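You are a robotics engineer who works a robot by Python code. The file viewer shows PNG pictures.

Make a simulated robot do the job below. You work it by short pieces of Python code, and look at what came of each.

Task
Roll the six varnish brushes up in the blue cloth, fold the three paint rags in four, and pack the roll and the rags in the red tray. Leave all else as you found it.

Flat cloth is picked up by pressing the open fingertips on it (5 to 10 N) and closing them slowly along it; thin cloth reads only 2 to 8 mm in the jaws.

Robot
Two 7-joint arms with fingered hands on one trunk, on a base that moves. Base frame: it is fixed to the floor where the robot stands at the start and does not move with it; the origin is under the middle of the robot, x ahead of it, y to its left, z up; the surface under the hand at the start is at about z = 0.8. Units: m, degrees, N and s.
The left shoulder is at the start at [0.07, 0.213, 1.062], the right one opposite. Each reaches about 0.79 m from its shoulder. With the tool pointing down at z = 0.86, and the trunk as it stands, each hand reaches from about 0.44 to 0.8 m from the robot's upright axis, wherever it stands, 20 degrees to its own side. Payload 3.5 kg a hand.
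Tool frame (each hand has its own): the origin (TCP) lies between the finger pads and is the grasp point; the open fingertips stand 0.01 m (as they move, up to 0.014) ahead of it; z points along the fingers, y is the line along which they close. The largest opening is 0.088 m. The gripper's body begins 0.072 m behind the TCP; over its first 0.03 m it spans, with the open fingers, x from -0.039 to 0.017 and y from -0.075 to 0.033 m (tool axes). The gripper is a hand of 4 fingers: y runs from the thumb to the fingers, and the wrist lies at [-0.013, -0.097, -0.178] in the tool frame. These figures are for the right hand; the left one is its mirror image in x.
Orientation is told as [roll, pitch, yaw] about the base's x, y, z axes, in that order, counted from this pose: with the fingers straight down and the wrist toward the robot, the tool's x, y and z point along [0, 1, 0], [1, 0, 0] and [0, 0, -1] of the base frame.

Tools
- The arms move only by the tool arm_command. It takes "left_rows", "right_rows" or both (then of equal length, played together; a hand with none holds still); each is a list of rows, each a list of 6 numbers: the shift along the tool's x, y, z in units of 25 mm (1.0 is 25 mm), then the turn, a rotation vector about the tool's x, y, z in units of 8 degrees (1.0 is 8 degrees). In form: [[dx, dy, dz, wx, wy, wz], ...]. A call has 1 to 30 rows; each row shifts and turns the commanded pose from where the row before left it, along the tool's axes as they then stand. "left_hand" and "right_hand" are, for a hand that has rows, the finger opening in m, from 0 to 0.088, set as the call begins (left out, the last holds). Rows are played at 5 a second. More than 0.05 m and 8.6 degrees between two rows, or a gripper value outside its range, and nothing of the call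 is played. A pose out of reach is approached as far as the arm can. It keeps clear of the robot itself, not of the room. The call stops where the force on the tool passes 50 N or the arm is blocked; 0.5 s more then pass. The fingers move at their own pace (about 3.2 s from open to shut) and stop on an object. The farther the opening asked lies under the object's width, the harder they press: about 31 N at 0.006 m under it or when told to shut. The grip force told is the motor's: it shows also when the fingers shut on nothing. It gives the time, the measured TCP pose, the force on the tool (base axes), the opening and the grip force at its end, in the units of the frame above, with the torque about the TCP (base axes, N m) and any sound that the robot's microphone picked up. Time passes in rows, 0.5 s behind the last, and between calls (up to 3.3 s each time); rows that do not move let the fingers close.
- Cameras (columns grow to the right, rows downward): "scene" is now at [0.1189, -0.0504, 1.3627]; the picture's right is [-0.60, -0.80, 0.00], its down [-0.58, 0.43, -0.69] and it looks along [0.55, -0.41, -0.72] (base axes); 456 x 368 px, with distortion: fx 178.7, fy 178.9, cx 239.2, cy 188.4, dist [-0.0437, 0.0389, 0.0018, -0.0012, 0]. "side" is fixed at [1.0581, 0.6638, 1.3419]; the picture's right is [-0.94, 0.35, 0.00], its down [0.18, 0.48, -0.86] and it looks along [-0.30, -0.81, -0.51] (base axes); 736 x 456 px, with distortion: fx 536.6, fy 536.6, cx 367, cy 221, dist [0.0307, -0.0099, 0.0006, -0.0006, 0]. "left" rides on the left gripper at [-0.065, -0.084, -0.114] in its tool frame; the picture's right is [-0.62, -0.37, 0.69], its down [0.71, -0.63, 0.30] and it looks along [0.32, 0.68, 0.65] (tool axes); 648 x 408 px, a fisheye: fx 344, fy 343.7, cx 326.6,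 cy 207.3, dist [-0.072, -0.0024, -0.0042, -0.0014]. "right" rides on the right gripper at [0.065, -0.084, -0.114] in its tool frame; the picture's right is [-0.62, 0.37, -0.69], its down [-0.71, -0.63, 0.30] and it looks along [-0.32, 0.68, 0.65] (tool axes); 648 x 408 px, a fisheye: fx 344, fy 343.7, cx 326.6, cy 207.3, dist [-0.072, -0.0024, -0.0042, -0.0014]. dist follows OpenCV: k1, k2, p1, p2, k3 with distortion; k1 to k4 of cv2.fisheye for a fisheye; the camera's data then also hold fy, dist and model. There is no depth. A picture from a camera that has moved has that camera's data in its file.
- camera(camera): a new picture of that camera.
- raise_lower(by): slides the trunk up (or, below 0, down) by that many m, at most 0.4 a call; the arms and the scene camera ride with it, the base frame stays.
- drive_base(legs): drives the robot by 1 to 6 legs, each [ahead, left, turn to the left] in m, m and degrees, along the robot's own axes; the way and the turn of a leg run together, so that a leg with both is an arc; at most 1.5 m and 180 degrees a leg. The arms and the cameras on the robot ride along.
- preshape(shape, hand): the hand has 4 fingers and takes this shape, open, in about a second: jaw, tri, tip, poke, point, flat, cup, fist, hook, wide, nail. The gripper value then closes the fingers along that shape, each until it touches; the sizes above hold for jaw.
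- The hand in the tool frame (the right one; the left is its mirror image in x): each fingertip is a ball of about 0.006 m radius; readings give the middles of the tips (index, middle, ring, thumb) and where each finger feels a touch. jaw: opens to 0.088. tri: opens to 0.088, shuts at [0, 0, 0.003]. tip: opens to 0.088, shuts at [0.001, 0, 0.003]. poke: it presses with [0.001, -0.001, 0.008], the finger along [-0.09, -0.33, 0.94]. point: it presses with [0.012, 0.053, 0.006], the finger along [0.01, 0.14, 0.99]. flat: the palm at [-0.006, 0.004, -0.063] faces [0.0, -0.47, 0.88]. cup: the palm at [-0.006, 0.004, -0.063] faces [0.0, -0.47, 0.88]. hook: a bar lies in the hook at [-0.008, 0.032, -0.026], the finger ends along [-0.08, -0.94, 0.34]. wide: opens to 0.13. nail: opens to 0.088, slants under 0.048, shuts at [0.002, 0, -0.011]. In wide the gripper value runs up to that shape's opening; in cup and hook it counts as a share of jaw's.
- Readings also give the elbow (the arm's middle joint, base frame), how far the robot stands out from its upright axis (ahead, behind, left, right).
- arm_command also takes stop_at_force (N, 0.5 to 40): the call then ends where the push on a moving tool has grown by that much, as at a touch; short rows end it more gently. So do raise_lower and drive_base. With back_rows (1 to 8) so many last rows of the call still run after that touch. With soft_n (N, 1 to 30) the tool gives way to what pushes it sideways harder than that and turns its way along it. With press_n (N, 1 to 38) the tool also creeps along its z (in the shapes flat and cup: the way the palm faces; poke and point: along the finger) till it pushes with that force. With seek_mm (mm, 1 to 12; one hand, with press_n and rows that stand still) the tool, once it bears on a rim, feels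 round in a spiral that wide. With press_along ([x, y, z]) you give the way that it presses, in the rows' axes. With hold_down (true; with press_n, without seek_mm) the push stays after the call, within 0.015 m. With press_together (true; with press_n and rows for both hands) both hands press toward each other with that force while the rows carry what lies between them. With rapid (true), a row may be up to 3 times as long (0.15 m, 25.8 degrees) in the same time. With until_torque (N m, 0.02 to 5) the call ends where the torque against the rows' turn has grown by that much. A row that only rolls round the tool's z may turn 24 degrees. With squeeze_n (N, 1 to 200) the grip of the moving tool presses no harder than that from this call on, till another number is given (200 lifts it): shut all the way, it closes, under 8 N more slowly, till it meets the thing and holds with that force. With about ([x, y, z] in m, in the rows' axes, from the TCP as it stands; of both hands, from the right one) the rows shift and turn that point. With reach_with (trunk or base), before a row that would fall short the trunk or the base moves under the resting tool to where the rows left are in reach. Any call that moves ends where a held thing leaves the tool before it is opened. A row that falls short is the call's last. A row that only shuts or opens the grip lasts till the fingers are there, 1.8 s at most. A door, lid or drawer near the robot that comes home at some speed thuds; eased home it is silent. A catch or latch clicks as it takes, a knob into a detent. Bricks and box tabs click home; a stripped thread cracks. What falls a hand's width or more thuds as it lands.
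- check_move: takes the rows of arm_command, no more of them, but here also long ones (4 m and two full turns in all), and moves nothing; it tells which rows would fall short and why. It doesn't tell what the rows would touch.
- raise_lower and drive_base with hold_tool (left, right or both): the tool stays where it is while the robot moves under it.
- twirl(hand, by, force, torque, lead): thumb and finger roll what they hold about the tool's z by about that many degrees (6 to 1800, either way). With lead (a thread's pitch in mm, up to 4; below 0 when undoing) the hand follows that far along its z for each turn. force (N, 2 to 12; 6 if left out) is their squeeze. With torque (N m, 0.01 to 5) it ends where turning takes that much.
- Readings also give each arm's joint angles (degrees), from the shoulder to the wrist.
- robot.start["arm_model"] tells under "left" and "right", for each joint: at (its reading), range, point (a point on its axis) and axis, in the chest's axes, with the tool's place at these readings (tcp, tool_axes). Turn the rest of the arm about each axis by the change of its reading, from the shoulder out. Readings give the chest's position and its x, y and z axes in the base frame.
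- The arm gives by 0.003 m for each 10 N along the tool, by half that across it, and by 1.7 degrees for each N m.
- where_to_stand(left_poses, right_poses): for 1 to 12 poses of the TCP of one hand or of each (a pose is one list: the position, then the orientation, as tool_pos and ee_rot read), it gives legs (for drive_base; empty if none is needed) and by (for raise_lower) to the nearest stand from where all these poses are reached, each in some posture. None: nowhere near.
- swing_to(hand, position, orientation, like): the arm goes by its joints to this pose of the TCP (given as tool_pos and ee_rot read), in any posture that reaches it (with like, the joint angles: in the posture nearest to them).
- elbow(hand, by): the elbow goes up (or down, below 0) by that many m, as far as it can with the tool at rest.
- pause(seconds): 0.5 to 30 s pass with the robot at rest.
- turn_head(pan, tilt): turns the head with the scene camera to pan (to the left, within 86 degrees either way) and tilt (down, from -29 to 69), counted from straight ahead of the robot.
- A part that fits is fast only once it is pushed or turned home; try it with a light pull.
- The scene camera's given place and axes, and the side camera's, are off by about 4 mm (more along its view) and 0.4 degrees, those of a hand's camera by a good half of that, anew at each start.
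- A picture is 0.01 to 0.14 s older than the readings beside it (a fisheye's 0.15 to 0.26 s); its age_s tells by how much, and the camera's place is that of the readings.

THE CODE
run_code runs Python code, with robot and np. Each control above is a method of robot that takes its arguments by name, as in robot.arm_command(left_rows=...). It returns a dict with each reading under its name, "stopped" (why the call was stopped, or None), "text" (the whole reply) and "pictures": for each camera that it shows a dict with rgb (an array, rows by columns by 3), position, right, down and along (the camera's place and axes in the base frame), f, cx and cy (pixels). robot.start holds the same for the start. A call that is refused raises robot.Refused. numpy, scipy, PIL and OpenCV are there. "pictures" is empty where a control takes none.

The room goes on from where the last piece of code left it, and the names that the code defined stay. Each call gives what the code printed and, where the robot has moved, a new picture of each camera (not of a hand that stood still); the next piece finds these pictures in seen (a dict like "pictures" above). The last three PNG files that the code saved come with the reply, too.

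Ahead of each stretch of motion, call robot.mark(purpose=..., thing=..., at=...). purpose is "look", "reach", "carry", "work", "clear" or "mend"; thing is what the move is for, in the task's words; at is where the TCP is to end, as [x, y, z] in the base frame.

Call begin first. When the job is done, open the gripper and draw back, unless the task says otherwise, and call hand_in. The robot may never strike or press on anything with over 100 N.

Request:
begin()

```text
The code runs in /workdir/runs/start0.
t: 0.0
left_tool_pos: [0.5616, -0.0292, 1.0219]
left_ee_rot: [0.3, 0.1, -0.2]
left_contact_force: [0.0, 0.0, 0.0]
left_torque: [0.0, 0.0, 0.0]
left_finger_gap: 0.0876
left_gripper_force: 0.1
left_shape: jaw
left_fingertips: [[-0.0049, 0.0491, 0.0014], [0.0087, 0.0502, 0.0028], [0.0239, 0.0498, 0.0003], [0.0001, -0.0504, 0.001]]
left_joint angles: [138.5, -4.8, 57.2, 76.7, 59.3, -18.5, -7.0]
left_elbow: [0.275, 0.164, 1.2701]
right_tool_pos: [0.333, -0.4528, 0.9311]
right_ee_rot: [0.0, 0.2, -0.4]
right_contact_force: [0.0, 0.0, 0.0]
right_torque: [0.0, 0.0, 0.0]
right_finger_gap: 0.0876
right_gripper_force: 0.1
right_shape: jaw
right_fingertips: [[0.005, 0.0487, 0.0025], [-0.0092, 0.0493, 0.0034], [-0.0228, 0.0499, 0.0003], [0.0002, -0.0499, 0.0013]]
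right_joint angles: [151.4, 9.3, -76.3, 127.8, -61.3, -8.5, -46.1]
right_elbow: [0.213, -0.2881, 1.3099]
trunk travel left (down, up): [-0.625, 0.215]
robot x, y, heading: [-0.0029, -0.0014, -0.1]
stands out: [0.62, 0.26, 0.27, 0.52]
chest position: [0.0029, -0.0014, 1.0614]
chest axes: [[1.0, 0.0, -0.0027], [0.0, 1.0, 0.0015], [0.0027, -0.0015, 1.0]]
head pan, tilt: [-36.5, 46.2]
at 0 s; pictures: scene, right, left, side
```

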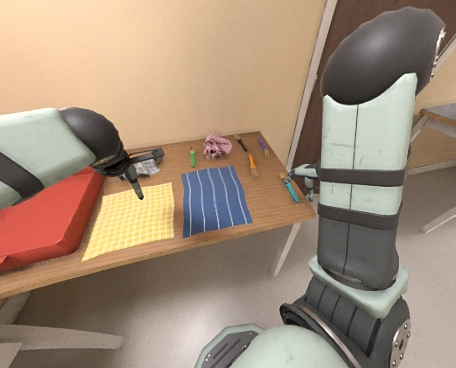

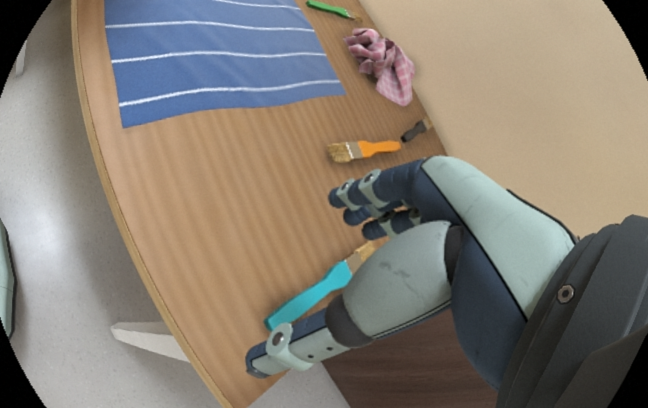

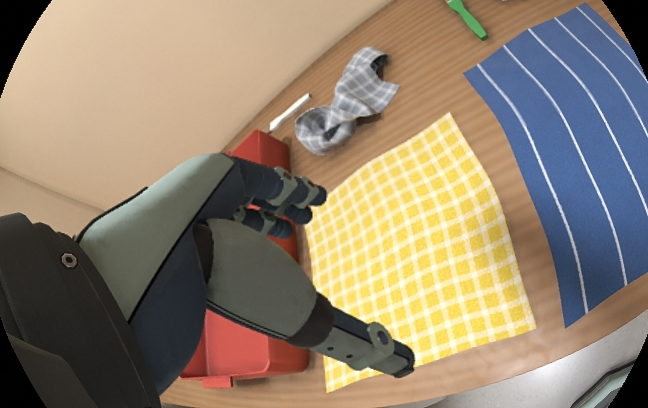

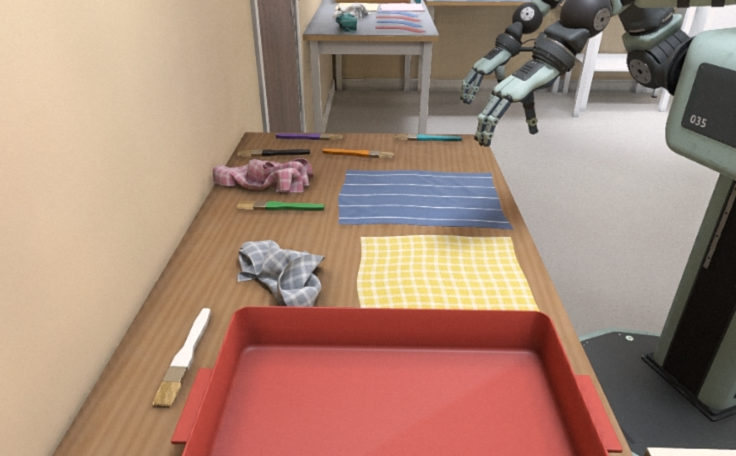

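```python
import cv2, json
from PIL import Image
S=robot.start
print(S.keys())
for k,p in S['pictures'].items():
    print(k,{a:(b if a!='rgb' else b.shape) for a,b in p.items()})
print(json.dumps(S['arm_model'],default=str)[:3000])
def up(p,name,s=2,box=None):
    im=p['rgb'] if isinstance(p,dict) else p
    if box: im=im[box[1]:box[3],box[0]:box[2]]
    Image.fromarray(cv2.resize(im,None,fx=s,fy=s,interpolation=cv2.INTER_CUBIC)).save(name)
up(S['pictures']['side'],'a.png',2)
up(S['pictures']['scene'],'b.png',4,(0,90,340,300))
print([m for m in dir(robot) if not m.startswith('_')])
```

```text
dict_keys(['stopped', 'text', 't', 'left_tool_pos', 'left_ee_rot', 'left_contact_force', 'left_torque', 'left_finger_gap', 'left_gripper_force', 'left_shape', 'left_fingertips', 'left_joint angles', 'left_elbow', 'right_tool_pos', 'right_ee_rot', 'right_contact_force', 'right_torque', 'right_finger_gap', 'right_gripper_force', 'right_shape', 'right_fingertips', 'right_joint angles', 'right_elbow', 'trunk travel left (down, up)', 'robot x, y, heading', 'stands out', 'chest position', 'chest axes', 'head pan, tilt', 'pictures', 'arm_model'])
scene {'position': array([ 0.1189, -0.0504,  1.3627]), 'right': array([-5.952e-01, -8.036e-01,  4.000e-04]), 'down': array([-0.5817,  0.4306, -0.69  ]), 'along': array([ 0.5543, -0.4109, -0.7238]), 'f': 178.7, 'cx': 239.2, 'cy': 188.4, 'fy': 178.9, 'dist': array([-0.0437,  0.0389,  0.0018, -0.0012,  0.    ]), 'model': 'radial', 'age_s': 0.125, 'rgb': (368, 456, 3)}
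right {'position': array([ 0.2505, -0.3877,  1.0456]), 'right': array([ 0.366 , -0.6228,  0.6916]), 'down': array([-0.6365, -0.7097, -0.3022]), 'along': array([ 0.6789, -0.3296, -0.6561]), 'f': 344.0, 'cx': 326.6, 'cy': 207.3, 'fy': 343.7, 'dist': array([-0.072 , -0.0024, -0.0042, -0.0014]), 'model': 'fisheye', 'age_s': 0.239, 'rgb': (408, 648, 3)}
left {'position': array([ 0.4774, -0.0938,  1.1354]), 'right': array([-0.3715, -0.615 , -0.6956]), 'down': array([-0.6281,  0.7181, -0.2996]), 'along': array([ 0.6838,  0.3255, -0.653 ]), 'f': 344.0, 'cx': 326.6, 'cy': 207.3, 'fy': 343.7, 'dist': array([-0.072 , -0.0024, -0.0042, -0.0014]), 'model': 'fisheye', 'age_s': 0.199, 'rgb': (408, 648, 3)}
side {'position': array([1.0581, 0.6638, 1.3419]), 'right': array([-0.9385,  0.3454,  0.    ]), 'down': array([ 0.1753,  0.4762, -0.8617]), 'along': array([-0.2976, -0.8086, -0.5075]), 'f': 536.6, 'cx': 367.0, 'cy': 221.0, 'fy': 536.6, 'dist': array([ 0.0307, -0.0099,  0.0006, -0.0006,  0.    ]), 'model': 'radial', 'age_s': 0.114, 'rgb': (456, 736, 3)}
{"left": {"at": [138.46, -4.85, 57.23, 76.72, 59.32, -18.51, -6.97], "range": [[-66.0, 170.0], [-23.0, 147.0], [-147.0, 147.0], [2.0, 144.0], [-84.0, 84.0], [-115.0, 115.0], [-172.0, 172.0]], "point": [[0.0671, 0.147, 0.0001], [0.0672, 0.2145, 0.0], [0.1255, 0.2071, 0.0662], [0.2719, 0.1656, 0.2088], [0.3991, -0.0162, 0.1822], [0.4587, -0.0135, 0.1414], [0.4919, -0.0135, 0.0975]], "axis": [[0.0, -1.0, 0.0015], [-0.7503, 0.001, 0.6611], [-0.6587, 0.0834, -0.7477], [0.6611, 0.5386, -0.5224], [0.5586, 0.1114, 0.8219], [0.0934, -0.9931, 0.0711], [-0.6042, 0.0002, 0.7968]], "slides": [false, false, false, false, false, false, false], "tcp": [0.556, -0.0261, -0.0362], "tool_axes": [[0.0033, 1.0, 0.0023], [1.0, -0.0033, 0.003], [0.003, 0.0022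, -1.0]]}, "right": {"at": [151.36, 9.33, -76.33, 127.79, -61.28, -8.46, -46.11], "range": [[-66.0, 170.0], [-23.0, 147.0], [-147.0, 147.0], [2.0, 144.0], [-84.0, 84.0], [-115.0, 115.0], [-172.0, 172.0]], "point": [[0.0671, -0.1438, 0.0006], [0.0671, -0.2113, 0.0007], [0.1088, -0.2255, 0.0775], [0.2099, -0.2865, 0.2494], [0.1823, -0.4533, 0.1033], [0.2312, -0.4614, 0.0507], [0.2643, -0.4618, 0.0068]], "axis": [[0.0, -1.0, 0.0015], [0.8789, -0.0007, -0.477], [0.4707, -0.1608, 0.8675], [0.8723, 0.2325, -0.4302], [-0.4532, 0.7149, -0.5325], [-0.5803, -0.69, -0.4325], [0.6026, -0.0066, -0.798]], "slides": [false, false, false, false, false, false, false], "tcp": [0.3284, -0.45, -0.1271], "tool_axes": [[0.0075, 1.0, -0.0026], [1.0, -0.0075, 0.0011], [0.0011, -0.0027, -1.0]]}}
['Refused', 'start']
at 0 s; pictures: a.png, b.png
```

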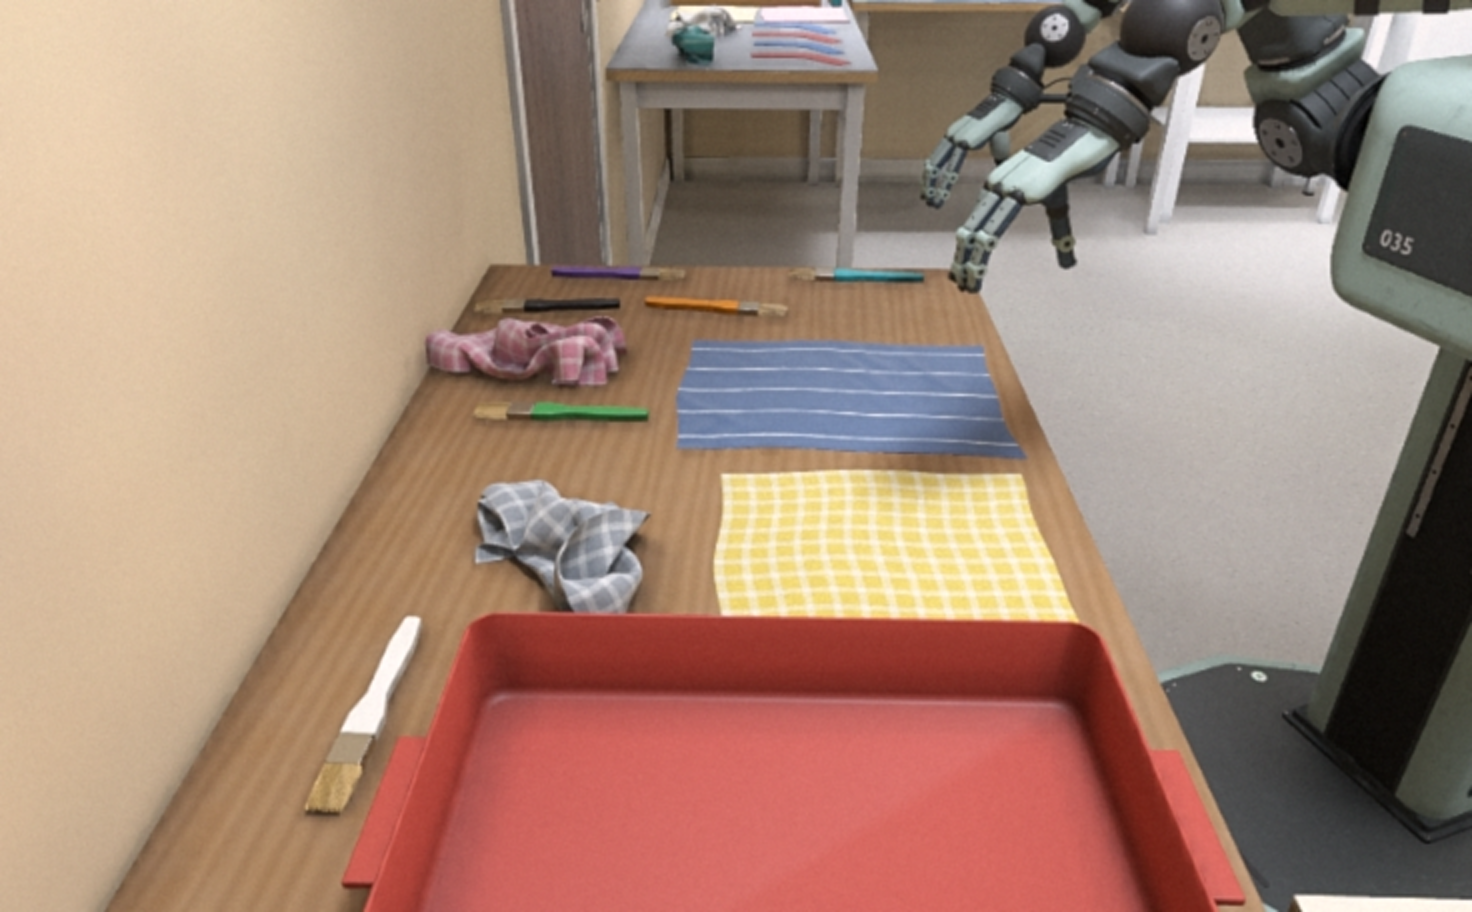

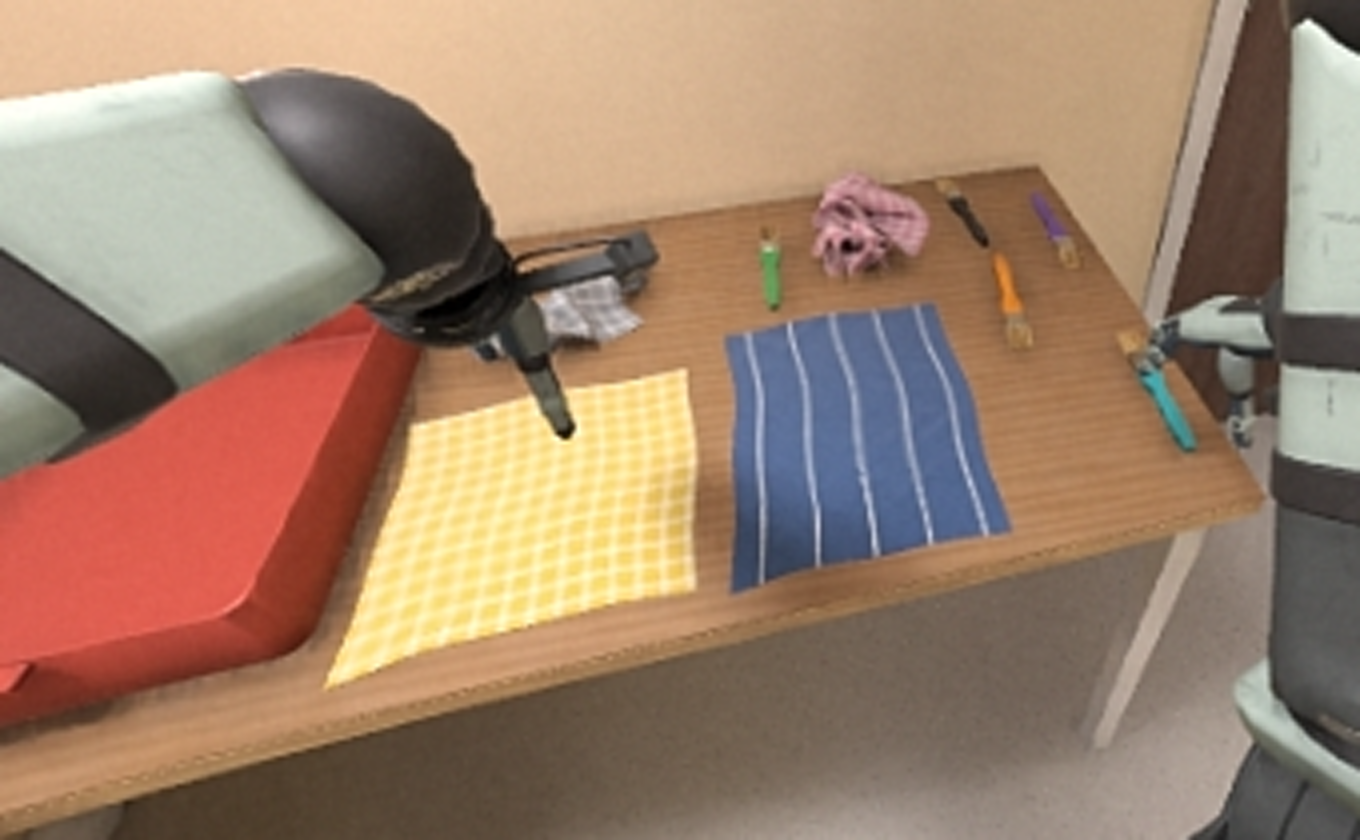

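```python
from scipy.spatial.transform import Rotation as Rot
def camR(p):
    R=np.array([p['right'],p['down'],p['along']],float)
    U,_,Vt=np.linalg.svd(R); return U@Vt
def proj(p,P):
    P=np.asarray(P,float); sh=P.shape[:-1]
    X=(P.reshape(-1,3)-p['position'])@camR(p).T
    d=p['dist']
    if p['model']=='fisheye':
        r=np.hypot(X[:,0],X[:,1])+1e-12; th=np.arctan2(r,X[:,2])
        td=th*(1+d[0]*th**2+d[1]*th**4+d[2]*th**6+d[3]*th**8)
        x=td*X[:,0]/r; y=td*X[:,1]/r; bad=th>1.35
    else:
        z=np.where(X[:,2]>1e-3,X[:,2],1e-3)
        a=X[:,0]/z;b=X[:,1]/z;r2=a*a+b*b
        k=1+d[0]*r2+d[1]*r2**2+d[4]*r2**3
        x=a*k+2*d[2]*a*b+d[3]*(r2+2*a*a); y=b*k+d[2]*(r2+2*b*b)+2*d[3]*a*b
        bad=(X[:,2]<1e-3)|(r2>4)
    uv=np.stack([p['f']*x+p['cx'],p['fy']*y+p['cy']],-1); uv[bad]=-1000
    return uv.reshape(sh+(2,))
def ray(p,uv):
    K=np.array([[p['f'],0,p['cx']],[0,p['fy'],p['cy']],[0,0,1.]])
    q=np.array(uv,float).reshape(1,1,2)
    if p['model']=='fisheye': n=cv2.fisheye.undistortPoints(q,K,np.array(p['dist'][:4],float))
    else: n=cv2.undistortPointsIter(q,K,np.array(p['dist'],float),None,None,(3,50,1e-9))
    d=camR(p).T@np.array([n[0,0,0],n[0,0,1],1.]); return d/np.linalg.norm(d)
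def hit(p,uv,z):
    d=ray(p,uv); return p['position']+d*(z-p['position'][2])/d[2]
def tri(*obs):
    A=np.zeros((3,3));b=np.zeros(3)
    for p,uv in obs:
        d=ray(p,uv);M=np.eye(3)-np.outer(d,d);A+=M;b+=M@p['position']
    X=np.linalg.solve(A,b)
    return X,[np.linalg.norm(np.cross(X-p['position'],ray(p,uv))) for p,uv in obs]
P0=S['pictures']
np.set_printoptions(precision=4,suppress=True)
sc=lambda x,y:(x/4-0.375,y/4+90-0.375)
sd=lambda x,y:(x/2-.25,y/2-.25)
print(tri((P0['scene'],sc(727,337)),(P0['side'],sd(678,447)),(P0['left'],(464,73))))
print(tri((P0['scene'],sc(732,592)),(P0['side'],sd(1025,457)),(P0['left'],(565,327))))
print(tri((P0['scene'],sc(934,303)),(P0['side'],sd(693,342)),(P0['right'],(346,95))))
print(tri((P0['scene'],sc(1011,531)),(P0['side'],sd(983,346)),(P0['right'],(122,128))))
print(tri((P0['scene'],sc(686,370)),(P0['side'],sd(722,474)),(P0['left'],(450,112))))
print(tri((P0['scene'],sc(695,590)),(P0['side'],sd(1021,474)),(P0['left'],(535,328))))
print('table',tri((P0['scene'],sc(1038,167)),(P0['side'],sd(490,265))))
for q in [(1263,495),(700,620),(0,812)]: print(hit(P0['scene'],sc(*q),0.8))
```

```text
(array([ 0.7952, -0.2077,  0.799 ]), [np.float64(0.003138179544106754), np.float64(0.002617337910556362), np.float64(0.0016080964345665503)])
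(array([ 0.483 , -0.0749,  0.7976]), [np.float64(0.0037384229495294064), np.float64(0.00323353520700007), np.float64(0.0014149158628057113)])
(array([ 0.7021, -0.4468,  0.7937]), [np.float64(0.002395936226906401), np.float64(0.00108211573429718), np.float64(0.0016233336681033817)])
(array([ 0.3868, -0.3117,  0.7959]), [np.float64(0.003945687069728655), np.float64(0.0019634789893917415), np.float64(0.0025230560343601394)])
(array([ 0.7706, -0.1478,  0.7982]), [np.float64(0.002774301459435844), np.float64(0.0021968936873776094), np.float64(0.0007639435787382299)])
(array([ 0.5046, -0.0499,  0.7974]), [np.float64(0.004263751649442952), np.float64(0.002912974453525808), np.float64(0.002216852212068375)])
table (array([ 0.8877, -0.7798,  0.793 ]), [np.float64(0.0028754755305010716), np.float64(0.0028754755305009467)])
[ 0.2676 -0.5277  0.8   ]
[ 0.4695 -0.0403  0.8   ]
[0.6236 0.3777 0.8   ]
at 0 s; pictures: none, as the robot has not moved
```

```python
A=np.radians(21.5)
U=np.array([np.cos(A),-np.sin(A),0]);V=np.array([np.sin(A),np.cos(A),0]);Z=np.array([0,0,1.])
ZT=0.796
def T(u,v,z=None): return u*U+v*V+Z*(ZT if z is None else z)
def toT(P): P=np.asarray(P,float); return np.array([P@U,P@V,P[2]])
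def ortho(p,name=None,ur=(0.4,1.15),vr=(-0.5,0.75),res=0.001,z=None,grid=0.05,marks=[]):
    z=ZT if z is None else z
    us=np.arange(ur[1],ur[0],-res);vs=np.arange(vr[1],vr[0],-res)
    G=us[:,None,None]*U+vs[None,:,None]*V+z*Z
    m=proj(p,G).astype(np.float32)
    im=cv2.remap(p['rgb'],m[...,0],m[...,1],cv2.INTER_CUBIC)
    if grid:
        ov=im.copy()
        for u in np.arange(np.ceil(ur[0]/grid)*grid,ur[1],grid):
            y=int(round((ur[1]-u)/res));cv2.line(ov,(0,y),(im.shape[1],y),(255,255,255),1)
        for v in np.arange(np.ceil(vr[0]/grid)*grid,vr[1],grid):
            x=int(round((vr[1]-v)/res));cv2.line(ov,(x,0),(x,im.shape[0]),(255,255,255),1)
        im=cv2.addWeighted(ov,0.25,im,0.75,0)
        for u in np.arange(np.ceil(ur[0]/grid)*grid,ur[1],grid):
            y=int(round((ur[1]-u)/res));cv2.putText(im,'%.2f'%u,(2,y-2),0,0.4,(0,255,255),1)
        for v in np.arange(np.ceil(vr[0]/grid)*grid,vr[1],grid):
            x=int(round((vr[1]-v)/res));cv2.putText(im,'%.2f'%v,(x-16,12),0,0.4,(0,255,255),1)
    for (u,v) in marks:
        cv2.drawMarker(im,(int(round((vr[1]-v)/res)),int(round((ur[1]-u)/res))),(255,0,255),cv2.MARKER_CROSS,12,1)
    if name: Image.fromarray(im).save(name)
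    return im
ortho(P0['side'],'a.png');ortho(P0['scene'],'b.png')
a=ortho(P0['left'],vr=(0.0,0.75));b=ortho(P0['right'],vr=(-0.5,0.0))
Image.fromarray(np.hstack([a,b])).save('c.png')
```

```text
at 0 s; pictures: a.png, b.png, c.png
```

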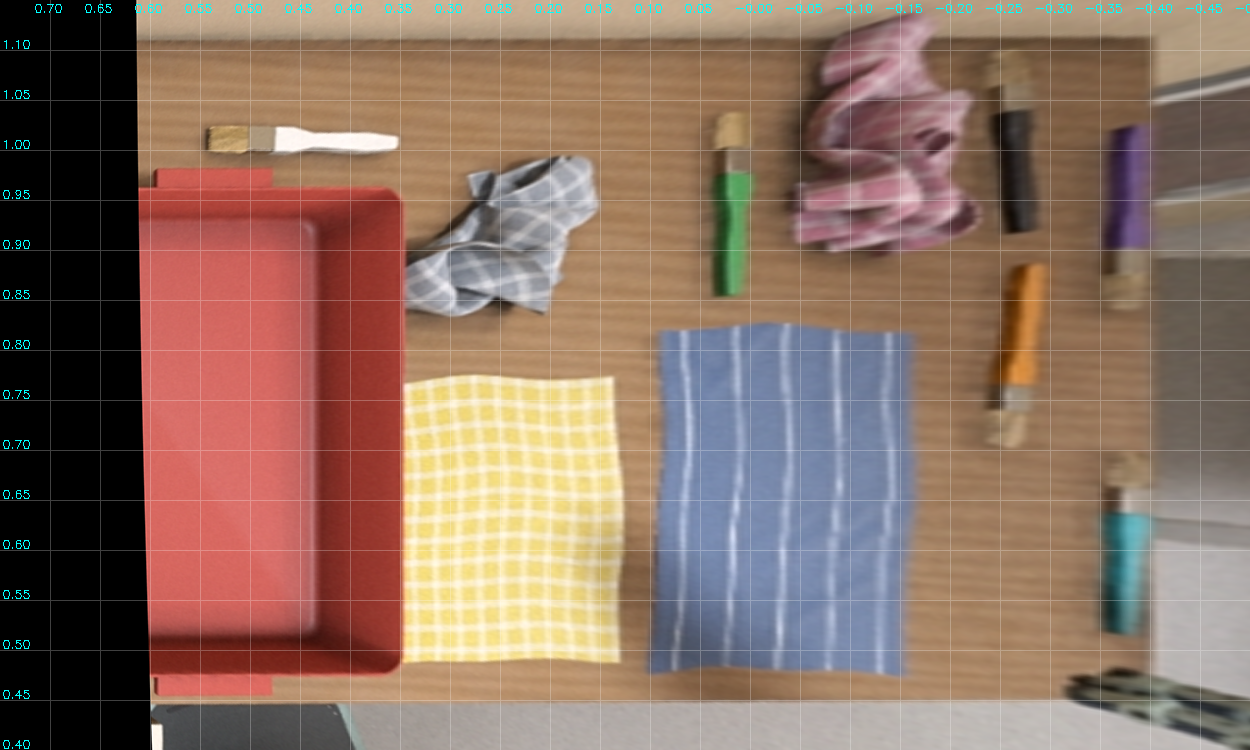

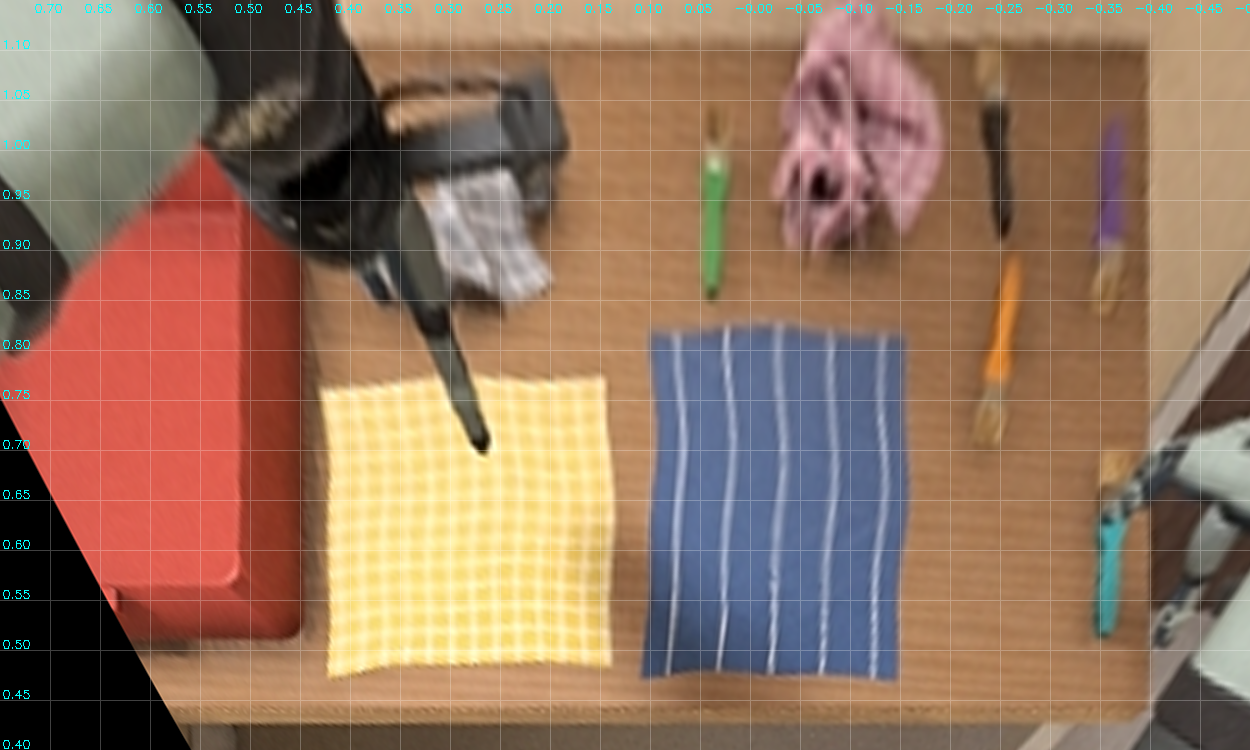

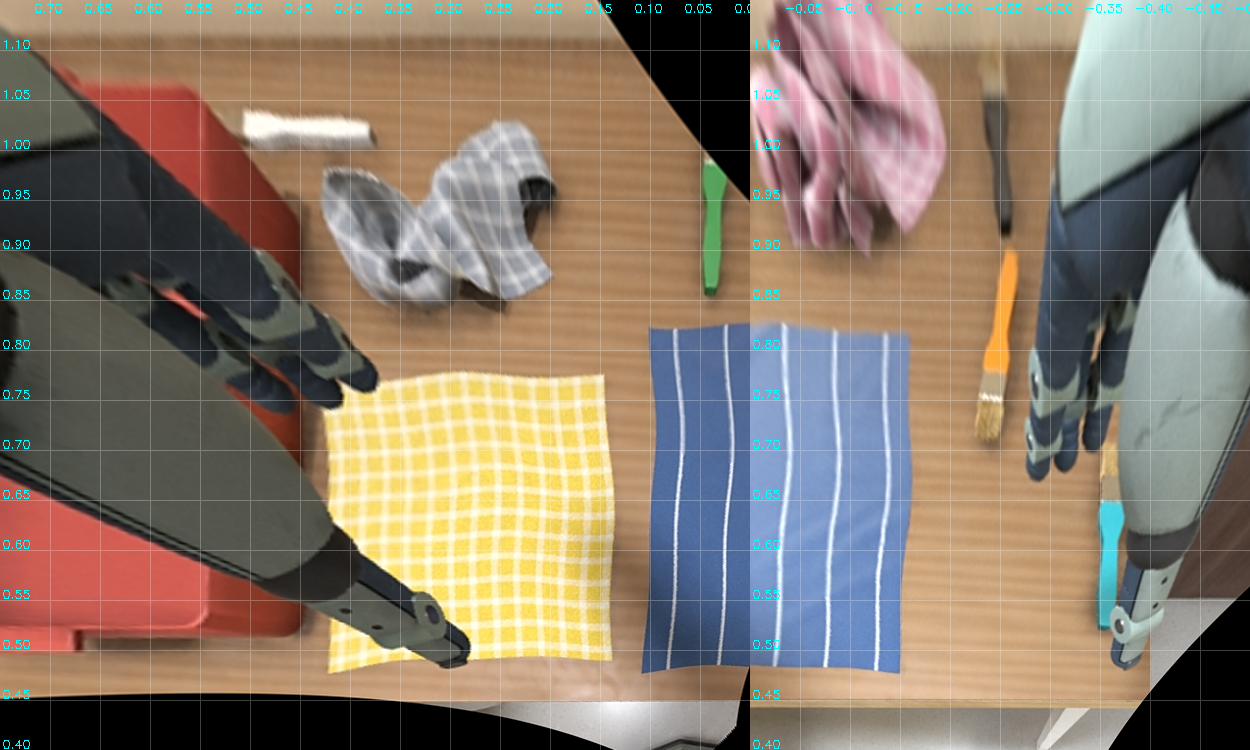

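```python
import time
R0=np.array([[0,1,0],[1,0,0],[0,0,-1.]]).T
def e2R(e): return Rot.from_euler('xyz',e,degrees=True).as_matrix()@R0
def R2e(R): return Rot.from_matrix(R@R0.T).as_euler('xyz',degrees=True)
def RT(yaw=0,pitch=0,roll=0):
    # yaw relative to table; pitch about tool x (+ = fingers point ahead, wrist back); roll about tool y
    R=e2R([0,0,-21.5+yaw])
    return R@Rot.from_euler('x',-pitch,degrees=True).as_matrix()@Rot.from_euler('y',roll,degrees=True).as_matrix()
print(RT(0,30)[:,2]@U, RT(90,0,-30)[:,2]@U)
def pose6(p,R): return [float(x) for x in list(p)+list(R2e(R))]
for nm,h,p,R in [('teal','right',T(.61,-.358,.805),RT(90)),('orange','right',T(.79,-.25,.805),RT(90)),('purple','right',T(.92,-.36,.805),RT(90)),('black','right',T(1.0,-.25,.805),RT(90)),('black t','right',T(1.0,-.25,.805),RT(90,0,-30)),('green','right',T(.95,.035,.805),RT(90)),('greenL','left',T(.95,.035,.805),RT(-90)),('white','left',T(1.01,.45,.805),RT(0))]:
    r=robot.where_to_stand(**{h+'_poses':[pose6(p,R)]})
    print(nm,r['text'] if 'text' in r else r)
up(P0['side'],'a.png',6,(130,290,250,420))
up(P0['side'],'b.png',5,(200,120,480,225))
up(P0['right'],'c.png',4,(240,0,460,350))
```

```text
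0.49999999999999994 0.49999999999999994
teal legs: [[0.075, -0.075, 0.0]]
by: 0.0
orange legs: [[0.225, -0.075, 0.0]]
by: 0.0
purple legs: [[0.375, -0.15, 0.0]]
by: 0.0
black legs: [[0.375, -0.15, 0.0], [0.0, 0.0, 15.0]]
by: 0.0
black t legs: [[0.3, -0.15, 0.0]]
by: 0.0
green legs: [[0.375, -0.075, 0.0]]
by: 0.0
greenL legs: [[0.45, -0.15, 0.0], [0.0, 0.0, -15.0]]
by: 0.0
white legs: [[0.45, 0.0, 0.0], [0.0, 0.0, -15.0]]
by: 0.0
at 0 s; pictures: scene, side, a.png, b.png, c.png
```

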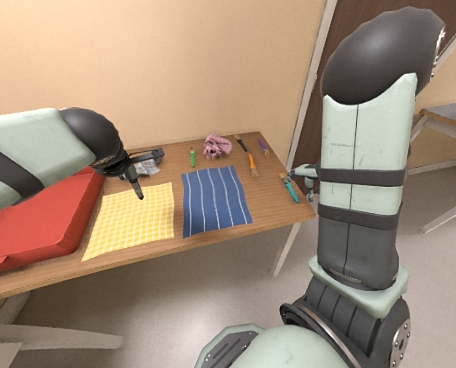

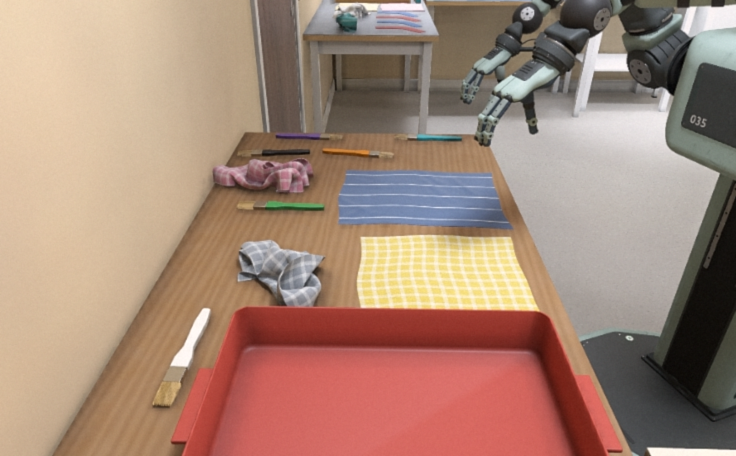

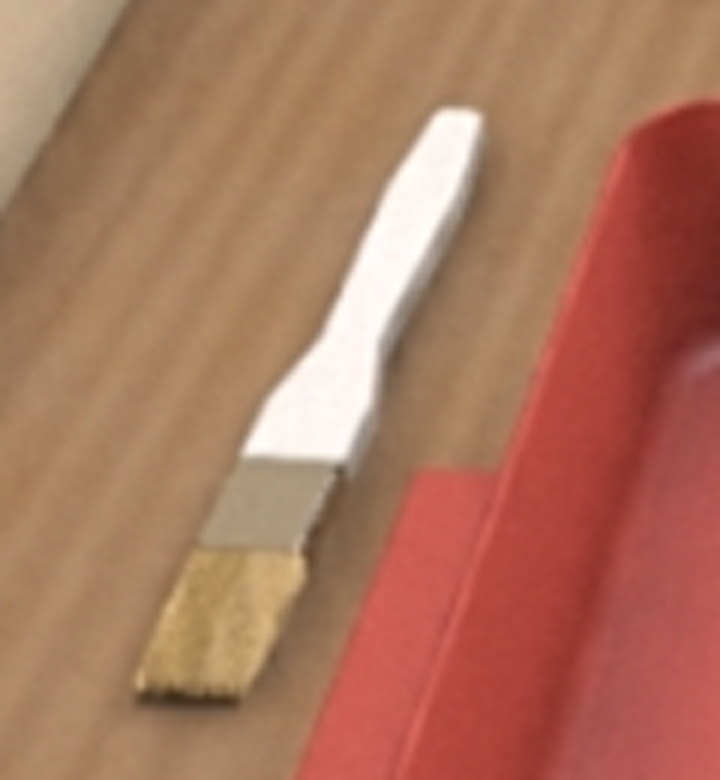

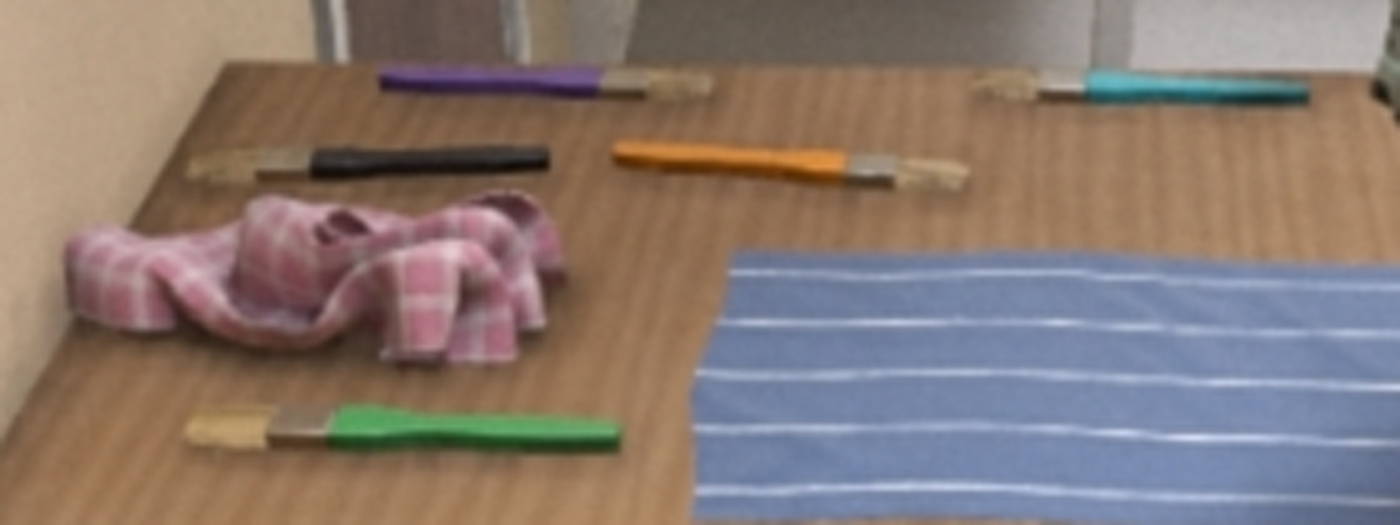

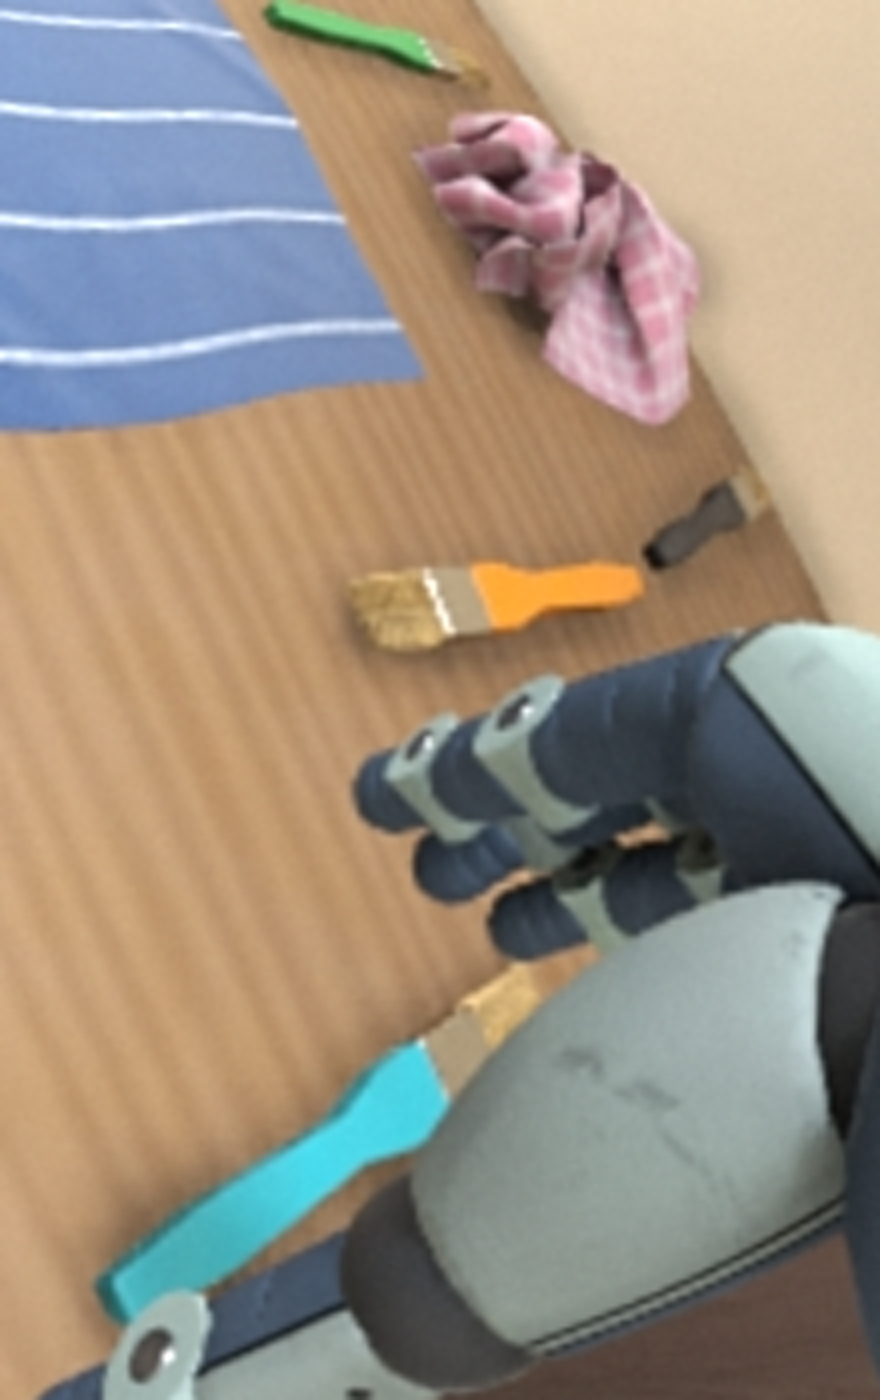

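```python
from scipy.optimize import least_squares
AM=S['arm_model']
def fk(h,q,full=False):
    m=AM[h];R=np.eye(3);t=np.zeros(3);pts=[]
    for a,p,q0,qi in zip(m['axis'],m['point'],m['at'],q):
        a=np.array(a)/np.linalg.norm(a);p=np.array(p)
        pts.append(R@p+t)
        Ri=Rot.from_rotvec(a*np.radians(qi-q0)).as_matrix()
        t=R@(p-Ri@p)+t;R=R@Ri
    out=(R@np.array(m['tcp'])+t,R@np.array(m['tool_axes']).T)
    return out+(pts,) if full else out
def ik(h,p,R,q0=None,margin=3):
    m=AM[h];lo,hi=np.array(m['range']).T;lo=lo+margin;hi=hi-margin
    q0=np.clip(np.array(m['at'] if q0 is None else q0,float),lo+.1,hi-.1)
    def f(q):
        a,b=fk(h,q)
        return np.r_[(a-p)*1000,np.degrees(Rot.from_matrix(b@R.T).as_rotvec())*3,(q-q0)*0.005]
    s=least_squares(f,q0,bounds=(lo,hi),max_nfev=60)
    return s.x,np.linalg.norm(s.fun[:6])
def ikT(h,p,R,bu,bv,head=0,cz=1.0614,q0=None):
    Rb=Rot.from_euler('z',-21.5+head,degrees=True).as_matrix()
    c=T(bu,bv,cz)
    return ik(h,Rb.T@(p-c),Rb.T@R,q0)
p=P0['side']
for q in [(1440,350),(1310,710),(1335,290),(1335,250),(1378,90),(1400,345),(1170,675),(1260,662),(1290,712),(1415,838)]:
    d=ray(p,sd(*q))
    print(q,[np.round(p['position']+d*(y-p['position'][1])/d[1],3) for y in (-0.08,0,0.08)],np.round(hit(p,sd(*q),0.25),3))
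for bu in (0.2,0.25,0.3,0.33):
  for cz in (1.06,1.0):
    print(bu,cz,[ (t,round(ikT('right',T(.99,-.25,.805),RT(y,0,-t),bu,-0.05,0,cz)[1],1)) for y in (93,) for t in (0,15,30,45)], 'white',[(t,round(ikT('left',T(1.01,.45,.805),RT(0,t),bu,0.2,0,cz)[1],1)) for t in (0,15,30)])
```

```text
(1440, 350) [array([-0.041, -0.08 ,  0.825]), array([0.077, 0.   , 0.881]), array([0.195, 0.08 , 0.936])] [-1.266 -0.908  0.25 ]
(1310, 710) [array([-0.046, -0.08 ,  0.286]), array([0.073, 0.   , 0.4  ]), array([0.192, 0.08 , 0.513])] [-0.084 -0.106  0.25 ]
(1335, 290) [array([ 0.141, -0.08 ,  0.922]), array([0.24 , 0.   , 0.967]), array([0.338, 0.08 , 1.013])] [-1.328 -1.272  0.25 ]
(1335, 250) [array([ 0.157, -0.08 ,  0.967]), array([0.254, 0.   , 1.007]), array([0.351, 0.08 , 1.047])] [-1.563 -1.5    0.25 ]
(1378, 90) [array([ 0.164, -0.08 ,  1.119]), array([0.26 , 0.   , 1.143]), array([0.357, 0.08 , 1.167])] [-3.321 -2.98   0.25 ]
(1400, 345) [array([ 0.023, -0.08 ,  0.842]), array([0.134, 0.   , 0.896]), array([0.245, 0.08 , 0.95 ])] [-1.203 -0.961  0.25 ]
(1170, 675) [array([ 0.22 , -0.08 ,  0.432]), array([0.31, 0.  , 0.53]), array([0.4  , 0.08 , 0.628])] [ 0.052 -0.229  0.25 ]
(1260, 662) [array([ 0.076, -0.08 ,  0.409]), array([0.182, 0.   , 0.51 ]), array([0.287, 0.08 , 0.61 ])] [-0.092 -0.207  0.25 ]
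(1290, 712) [array([-0.009, -0.08 ,  0.295]), array([0.106, 0.   , 0.408]), array([0.221, 0.08 , 0.52 ])] [-0.055 -0.112  0.25 ]
(1415, 838) [array([-0.399, -0.08 , -0.114]), array([-0.243,  0.   ,  0.043]), array([-0.086,  0.08 ,  0.199])] [-0.035  0.106  0.25 ]
0.2 1.06 [(0, np.float64(103.5)), (15, np.float64(75.6)), (30, np.float64(50.0)), (45, np.float64(28.2))] white [(0, np.float64(45.2)), (15, np.float64(19.1)), (30, np.float64(0.0))]
0.2 1.0 [(0, np.float64(100.3)), (15, np.float64(71.6)), (30, np.float64(44.8)), (45, np.float64(21.1))] white [(0, np.float64(40.5)), (15, np.float64(12.1)), (30, np.float64(0.0))]
0.25 1.06 [(0, np.float64(70.5)), (15, np.float64(41.9)), (30, np.float64(15.4)), (45, np.float64(0.0))] white [(0, np.float64(8.1)), (15, np.float64(0.0)), (30, np.float64(0.0))]
0.25 1.0 [(0, np.float64(67.6)), (15, np.float64(38.4)), (30, np.float64(10.8)), (45, np.float64(0.0))] white [(0, np.float64(4.5)), (15, np.float64(0.0)), (30, np.float64(0.0))]
0.3 1.06 [(0, np.float64(38.3)), (15, np.float64(9.3)), (30, np.float64(0.0)), (45, np.float64(0.0))] white [(0, np.float64(0.0)), (15, np.float64(0.0)), (30, np.float64(0.0))]
0.3 1.0 [(0, np.float64(35.4)), (15, np.float64(6.0)), (30, np.float64(0.0)), (45, np.float64(0.0))] white [(0, np.float64(0.0)), (15, np.float64(0.0)), (30, np.float64(0.0))]
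0.33 1.06 [(0, np.float64(19.1)), (15, np.float64(0.0)), (30, np.float64(0.0)), (45, np.float64(0.0))] white [(0, np.float64(0.0)), (15, np.float64(0.0)), (30, np.float64(0.0))]
0.33 1.0 [(0, np.float64(16.2)), (15, np.float64(0.0)), (30, np.float64(0.0)), (45, np.float64(0.0))] white [(0, np.float64(0.0)), (15, np.float64(0.0)), (30, np.float64(0.0))]
at 0 s; pictures: none, as the robot has not moved
```

```python
p=P0['scene']
print('leg foot',toT(hit(p,sc(1100,748),0.0)), 'right cam foot',toT(hit(P0['right'],(112,330),0)))
d=ray(p,sc(1185,540)); print([toT(p['position']+d*(z-p['position'][2])/d[2]) for z in (0.75,0.7,0.65)])
for z in (0.2,0.25,0.3):
    print(z,[np.round(hit(p,q,z)[:2],3) for q in [(195,365),(203,347),(226,327),(255,324),(262,330)]])
    print('  side',[np.round(hit(P0['side'],sd(*q),z)[:2],3) for q in [(1165,680),(1200,662),(1260,662),(1320,670),(1265,905)]])
def rel(p,R,bu,bv,head,dz=0):
    # pose as it would be seen from the present stand
    Rb=Rot.from_euler('z',-21.5+head,degrees=True).as_matrix()
    x,y,hd=last['robot x, y, heading']
    Rc=Rot.from_euler('z',hd,degrees=True).as_matrix()
    q=Rb.T@(p-T(bu,bv,dz))
    return Rc@q+np.array([x,y,0]),Rc@Rb.T@R
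last=S
def test(h,p,R,bu,bv,head,dz=0):
    r=robot.where_to_stand(**{h+'_poses':[pose6(*rel(p,R,bu,bv,head,dz))]})
    return 'ok' if (r.get('legs')==[] and abs(r.get('by') or 0)<1e-6) else (r.get('legs'),r.get('by'))
t0=time.time()
for st in [(0.27,-0.1,21.5),(0.27,-0.15,30),(0.3,-0.05,21.5),(0.3,-0.1,35)]:
    print(st)
    for nm,p,R in [('teal',T(.61,-.358,.805),RT(90)),('orange',T(.79,-.25,.805),RT(85)),('purple',T(.92,-.36,.805),RT(88,0,-0)),('purple t',T(.92,-.36,.805),RT(88,0,-20)),('black t',T(1.0,-.25,.805),RT(95,0,-25)),('green t',T(.95,.035,.805),RT(90,0,-25)),('place',T(.585,-.03,.81),RT(0)),('place t',T(.585,-.03,.81),RT(0,0,-25))]:
        print('  ',nm,round(ikT('right',p,R,*st)[1],1),test('right',p,R,*st))
print(time.time()-t0)
```

```text
leg foot [ 0.4706 -0.3604  0.    ] right cam foot [ 0.4819 -0.3547  0.    ]
[array([ 0.4422, -0.3219,  0.75  ]), array([ 0.4677, -0.3479,  0.7   ]), array([ 0.4933, -0.3739,  0.65  ])]
0.2 [array([0.225, 0.124]), array([0.255, 0.067]), array([ 0.252, -0.065]), array([ 0.171, -0.194]), array([ 0.131, -0.207])]
  side [array([ 0.02 , -0.264]), array([-0.057, -0.278]), array([-0.144, -0.247]), array([-0.217, -0.202]), array([0.168, 0.093])]
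0.25 [array([0.22 , 0.117]), array([0.25 , 0.062]), array([ 0.246, -0.064]), array([ 0.169, -0.187]), array([ 0.13, -0.2 ])]
  side [array([ 0.066, -0.223]), array([-0.008, -0.237]), array([-0.092, -0.207]), array([-0.161, -0.164]), array([0.207, 0.118])]
0.3 [array([0.216, 0.109]), array([0.244, 0.057]), array([ 0.24 , -0.063]), array([ 0.167, -0.181]), array([ 0.13 , -0.193])]
  side [array([ 0.111, -0.182]), array([ 0.04 , -0.196]), array([-0.039, -0.167]), array([-0.105, -0.126]), array([0.246, 0.143])]
(0.27, -0.1, 21.5)
   teal 0.0 ok
   orange 0.0 ok
   purple 0.0 ([[0.075, -0.075, 0.0]], 0.0)
   purple t 0.0 ([[0.0, -0.075, 0.0]], 0.0)
   black t 0.0 ([[0.075, -0.075, 0.0]], 0.0)
   green t 0.0 ([[0.075, 0.0, 0.0]], 0.0)
   place 0.0 ok
   place t 15.2 ([[0.0, 0.075, 0.0]], 0.0)
(0.27, -0.15, 30)
   teal 0.0 ok
   orange 0.0 ok
   purple 0.0 ([[0.0, -0.075, 0.0]], 0.0)
   purple t 0.0 ok
   black t 0.0 ([[0.075, 0.0, 0.0]], 0.0)
   green t 0.0 ([[0.075, 0.0, 0.0]], 0.0)
   place 0.0 ok
   place t 12.9 ([[0.0, 0.075, 0.0]], 0.0)
(0.3, -0.05, 21.5)
   teal 0.0 ok
   orange 0.0 ok
   purple 0.0 ([[0.075, -0.075, 0.0]], 0.0)
   purple t 0.0 ([[0.075, 0.0, 0.0]], 0.0)
   black t 0.0 ([[0.075, 0.0, 0.0]], 0.0)
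   green t 0.0 ok
   place 33.1 ([[-0.075, 0.0, 0.0]], 0.0)
   place t 13.4 ([], -0.2)
(0.3, -0.1, 35)
   teal 0.0 ok
   orange 0.0 ok
   purple 0.0 ([[0.0, -0.075, 0.0]], 0.0)
   purple t 0.0 ok
   black t 0.0 ([[0.075, 0.0, 0.0]], 0.0)
   green t 0.0 ok
   place 28.3 ([[-0.075, 0.0, 0.0]], 0.0)
   place t 2.3 ([[-0.075, 0.0, 0.0]], 0.0)
5.738300561904907
at 0 s; pictures: scene, side
```

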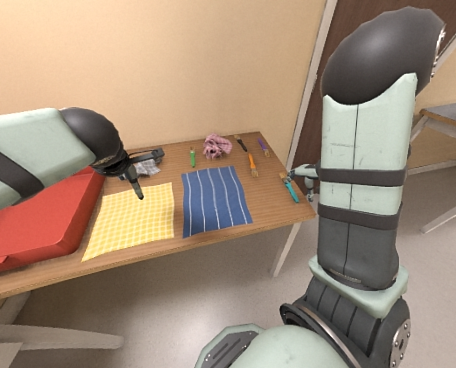

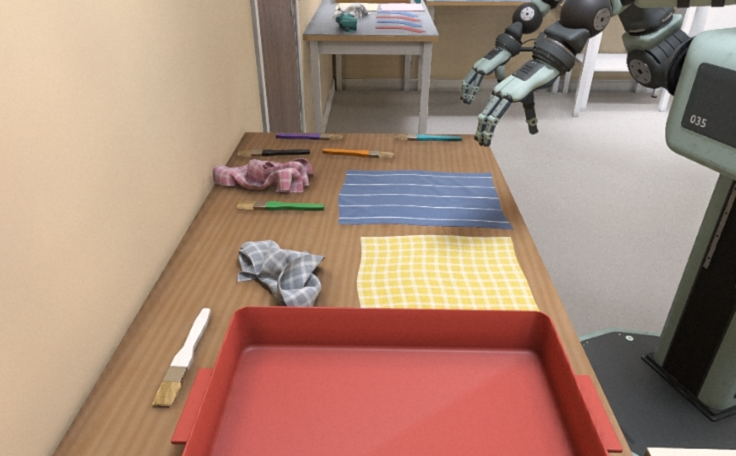

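```python
print(toT(hit(P0['scene'],(120,342),0)))
robot.mark(purpose='look',thing='red tray and the floor beside it',at=[0.5616,-0.0292,1.0219])
last=robot.turn_head(pan=45,tilt=52)
print(last['text'])
p=robot.camera(camera='scene')['pictures']['scene']
up(p,'a.png',3)
```

```text
[0.3815 0.6401 0.    ]
t: 1.9
left_tool_pos: [0.5612, -0.0292, 1.0222]
left_ee_rot: [0.4, 0.2, -0.2]
left_contact_force: [0.0, -0.2, 0.0]
left_torque: [0.02, -0.01, 0.0]
left_finger_gap: 0.0876
left_gripper_force: 0.0
left_shape: jaw
left_fingertips: [[-0.0049, 0.0491, 0.0014], [0.0087, 0.0502, 0.0028], [0.0239, 0.0498, 0.0003], [0.0001, -0.0504, 0.001]]
left_joint angles: [138.5, -4.9, 57.2, 76.7, 59.4, -18.6, -7.0]
left_elbow: [0.2752, 0.1628, 1.27]
right_tool_pos: [0.333, -0.4526, 0.9312]
right_ee_rot: [0.1, 0.3, -0.4]
right_contact_force: [0.1, -0.1, 0.1]
right_torque: [0.02, 0.01, 0.01]
right_finger_gap: 0.0876
right_gripper_force: 0.2
right_shape: jaw
right_fingertips: [[0.005, 0.0487, 0.0025], [-0.0092, 0.0493, 0.0034], [-0.0228, 0.0499, 0.0003], [0.0002, -0.0499, 0.0013]]
right_joint angles: [151.4, 9.3, -76.3, 127.8, -61.3, -8.6, -46.0]
right_elbow: [0.213, -0.2881, 1.3099]
trunk travel left (down, up): [-0.625, 0.215]
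robot x, y, heading: [-0.0029, -0.0014, -0.1]
stands out: [0.62, 0.26, 0.27, 0.52]
chest position: [0.0029, -0.0013, 1.0614]
chest axes: [[1.0, 0.0, -0.0027], [0.0, 1.0, 0.0014], [0.0027, -0.0014, 1.0]]
head pan, tilt: [44.9, 52.0]
at 2 s; pictures: scene, side, a.png
```

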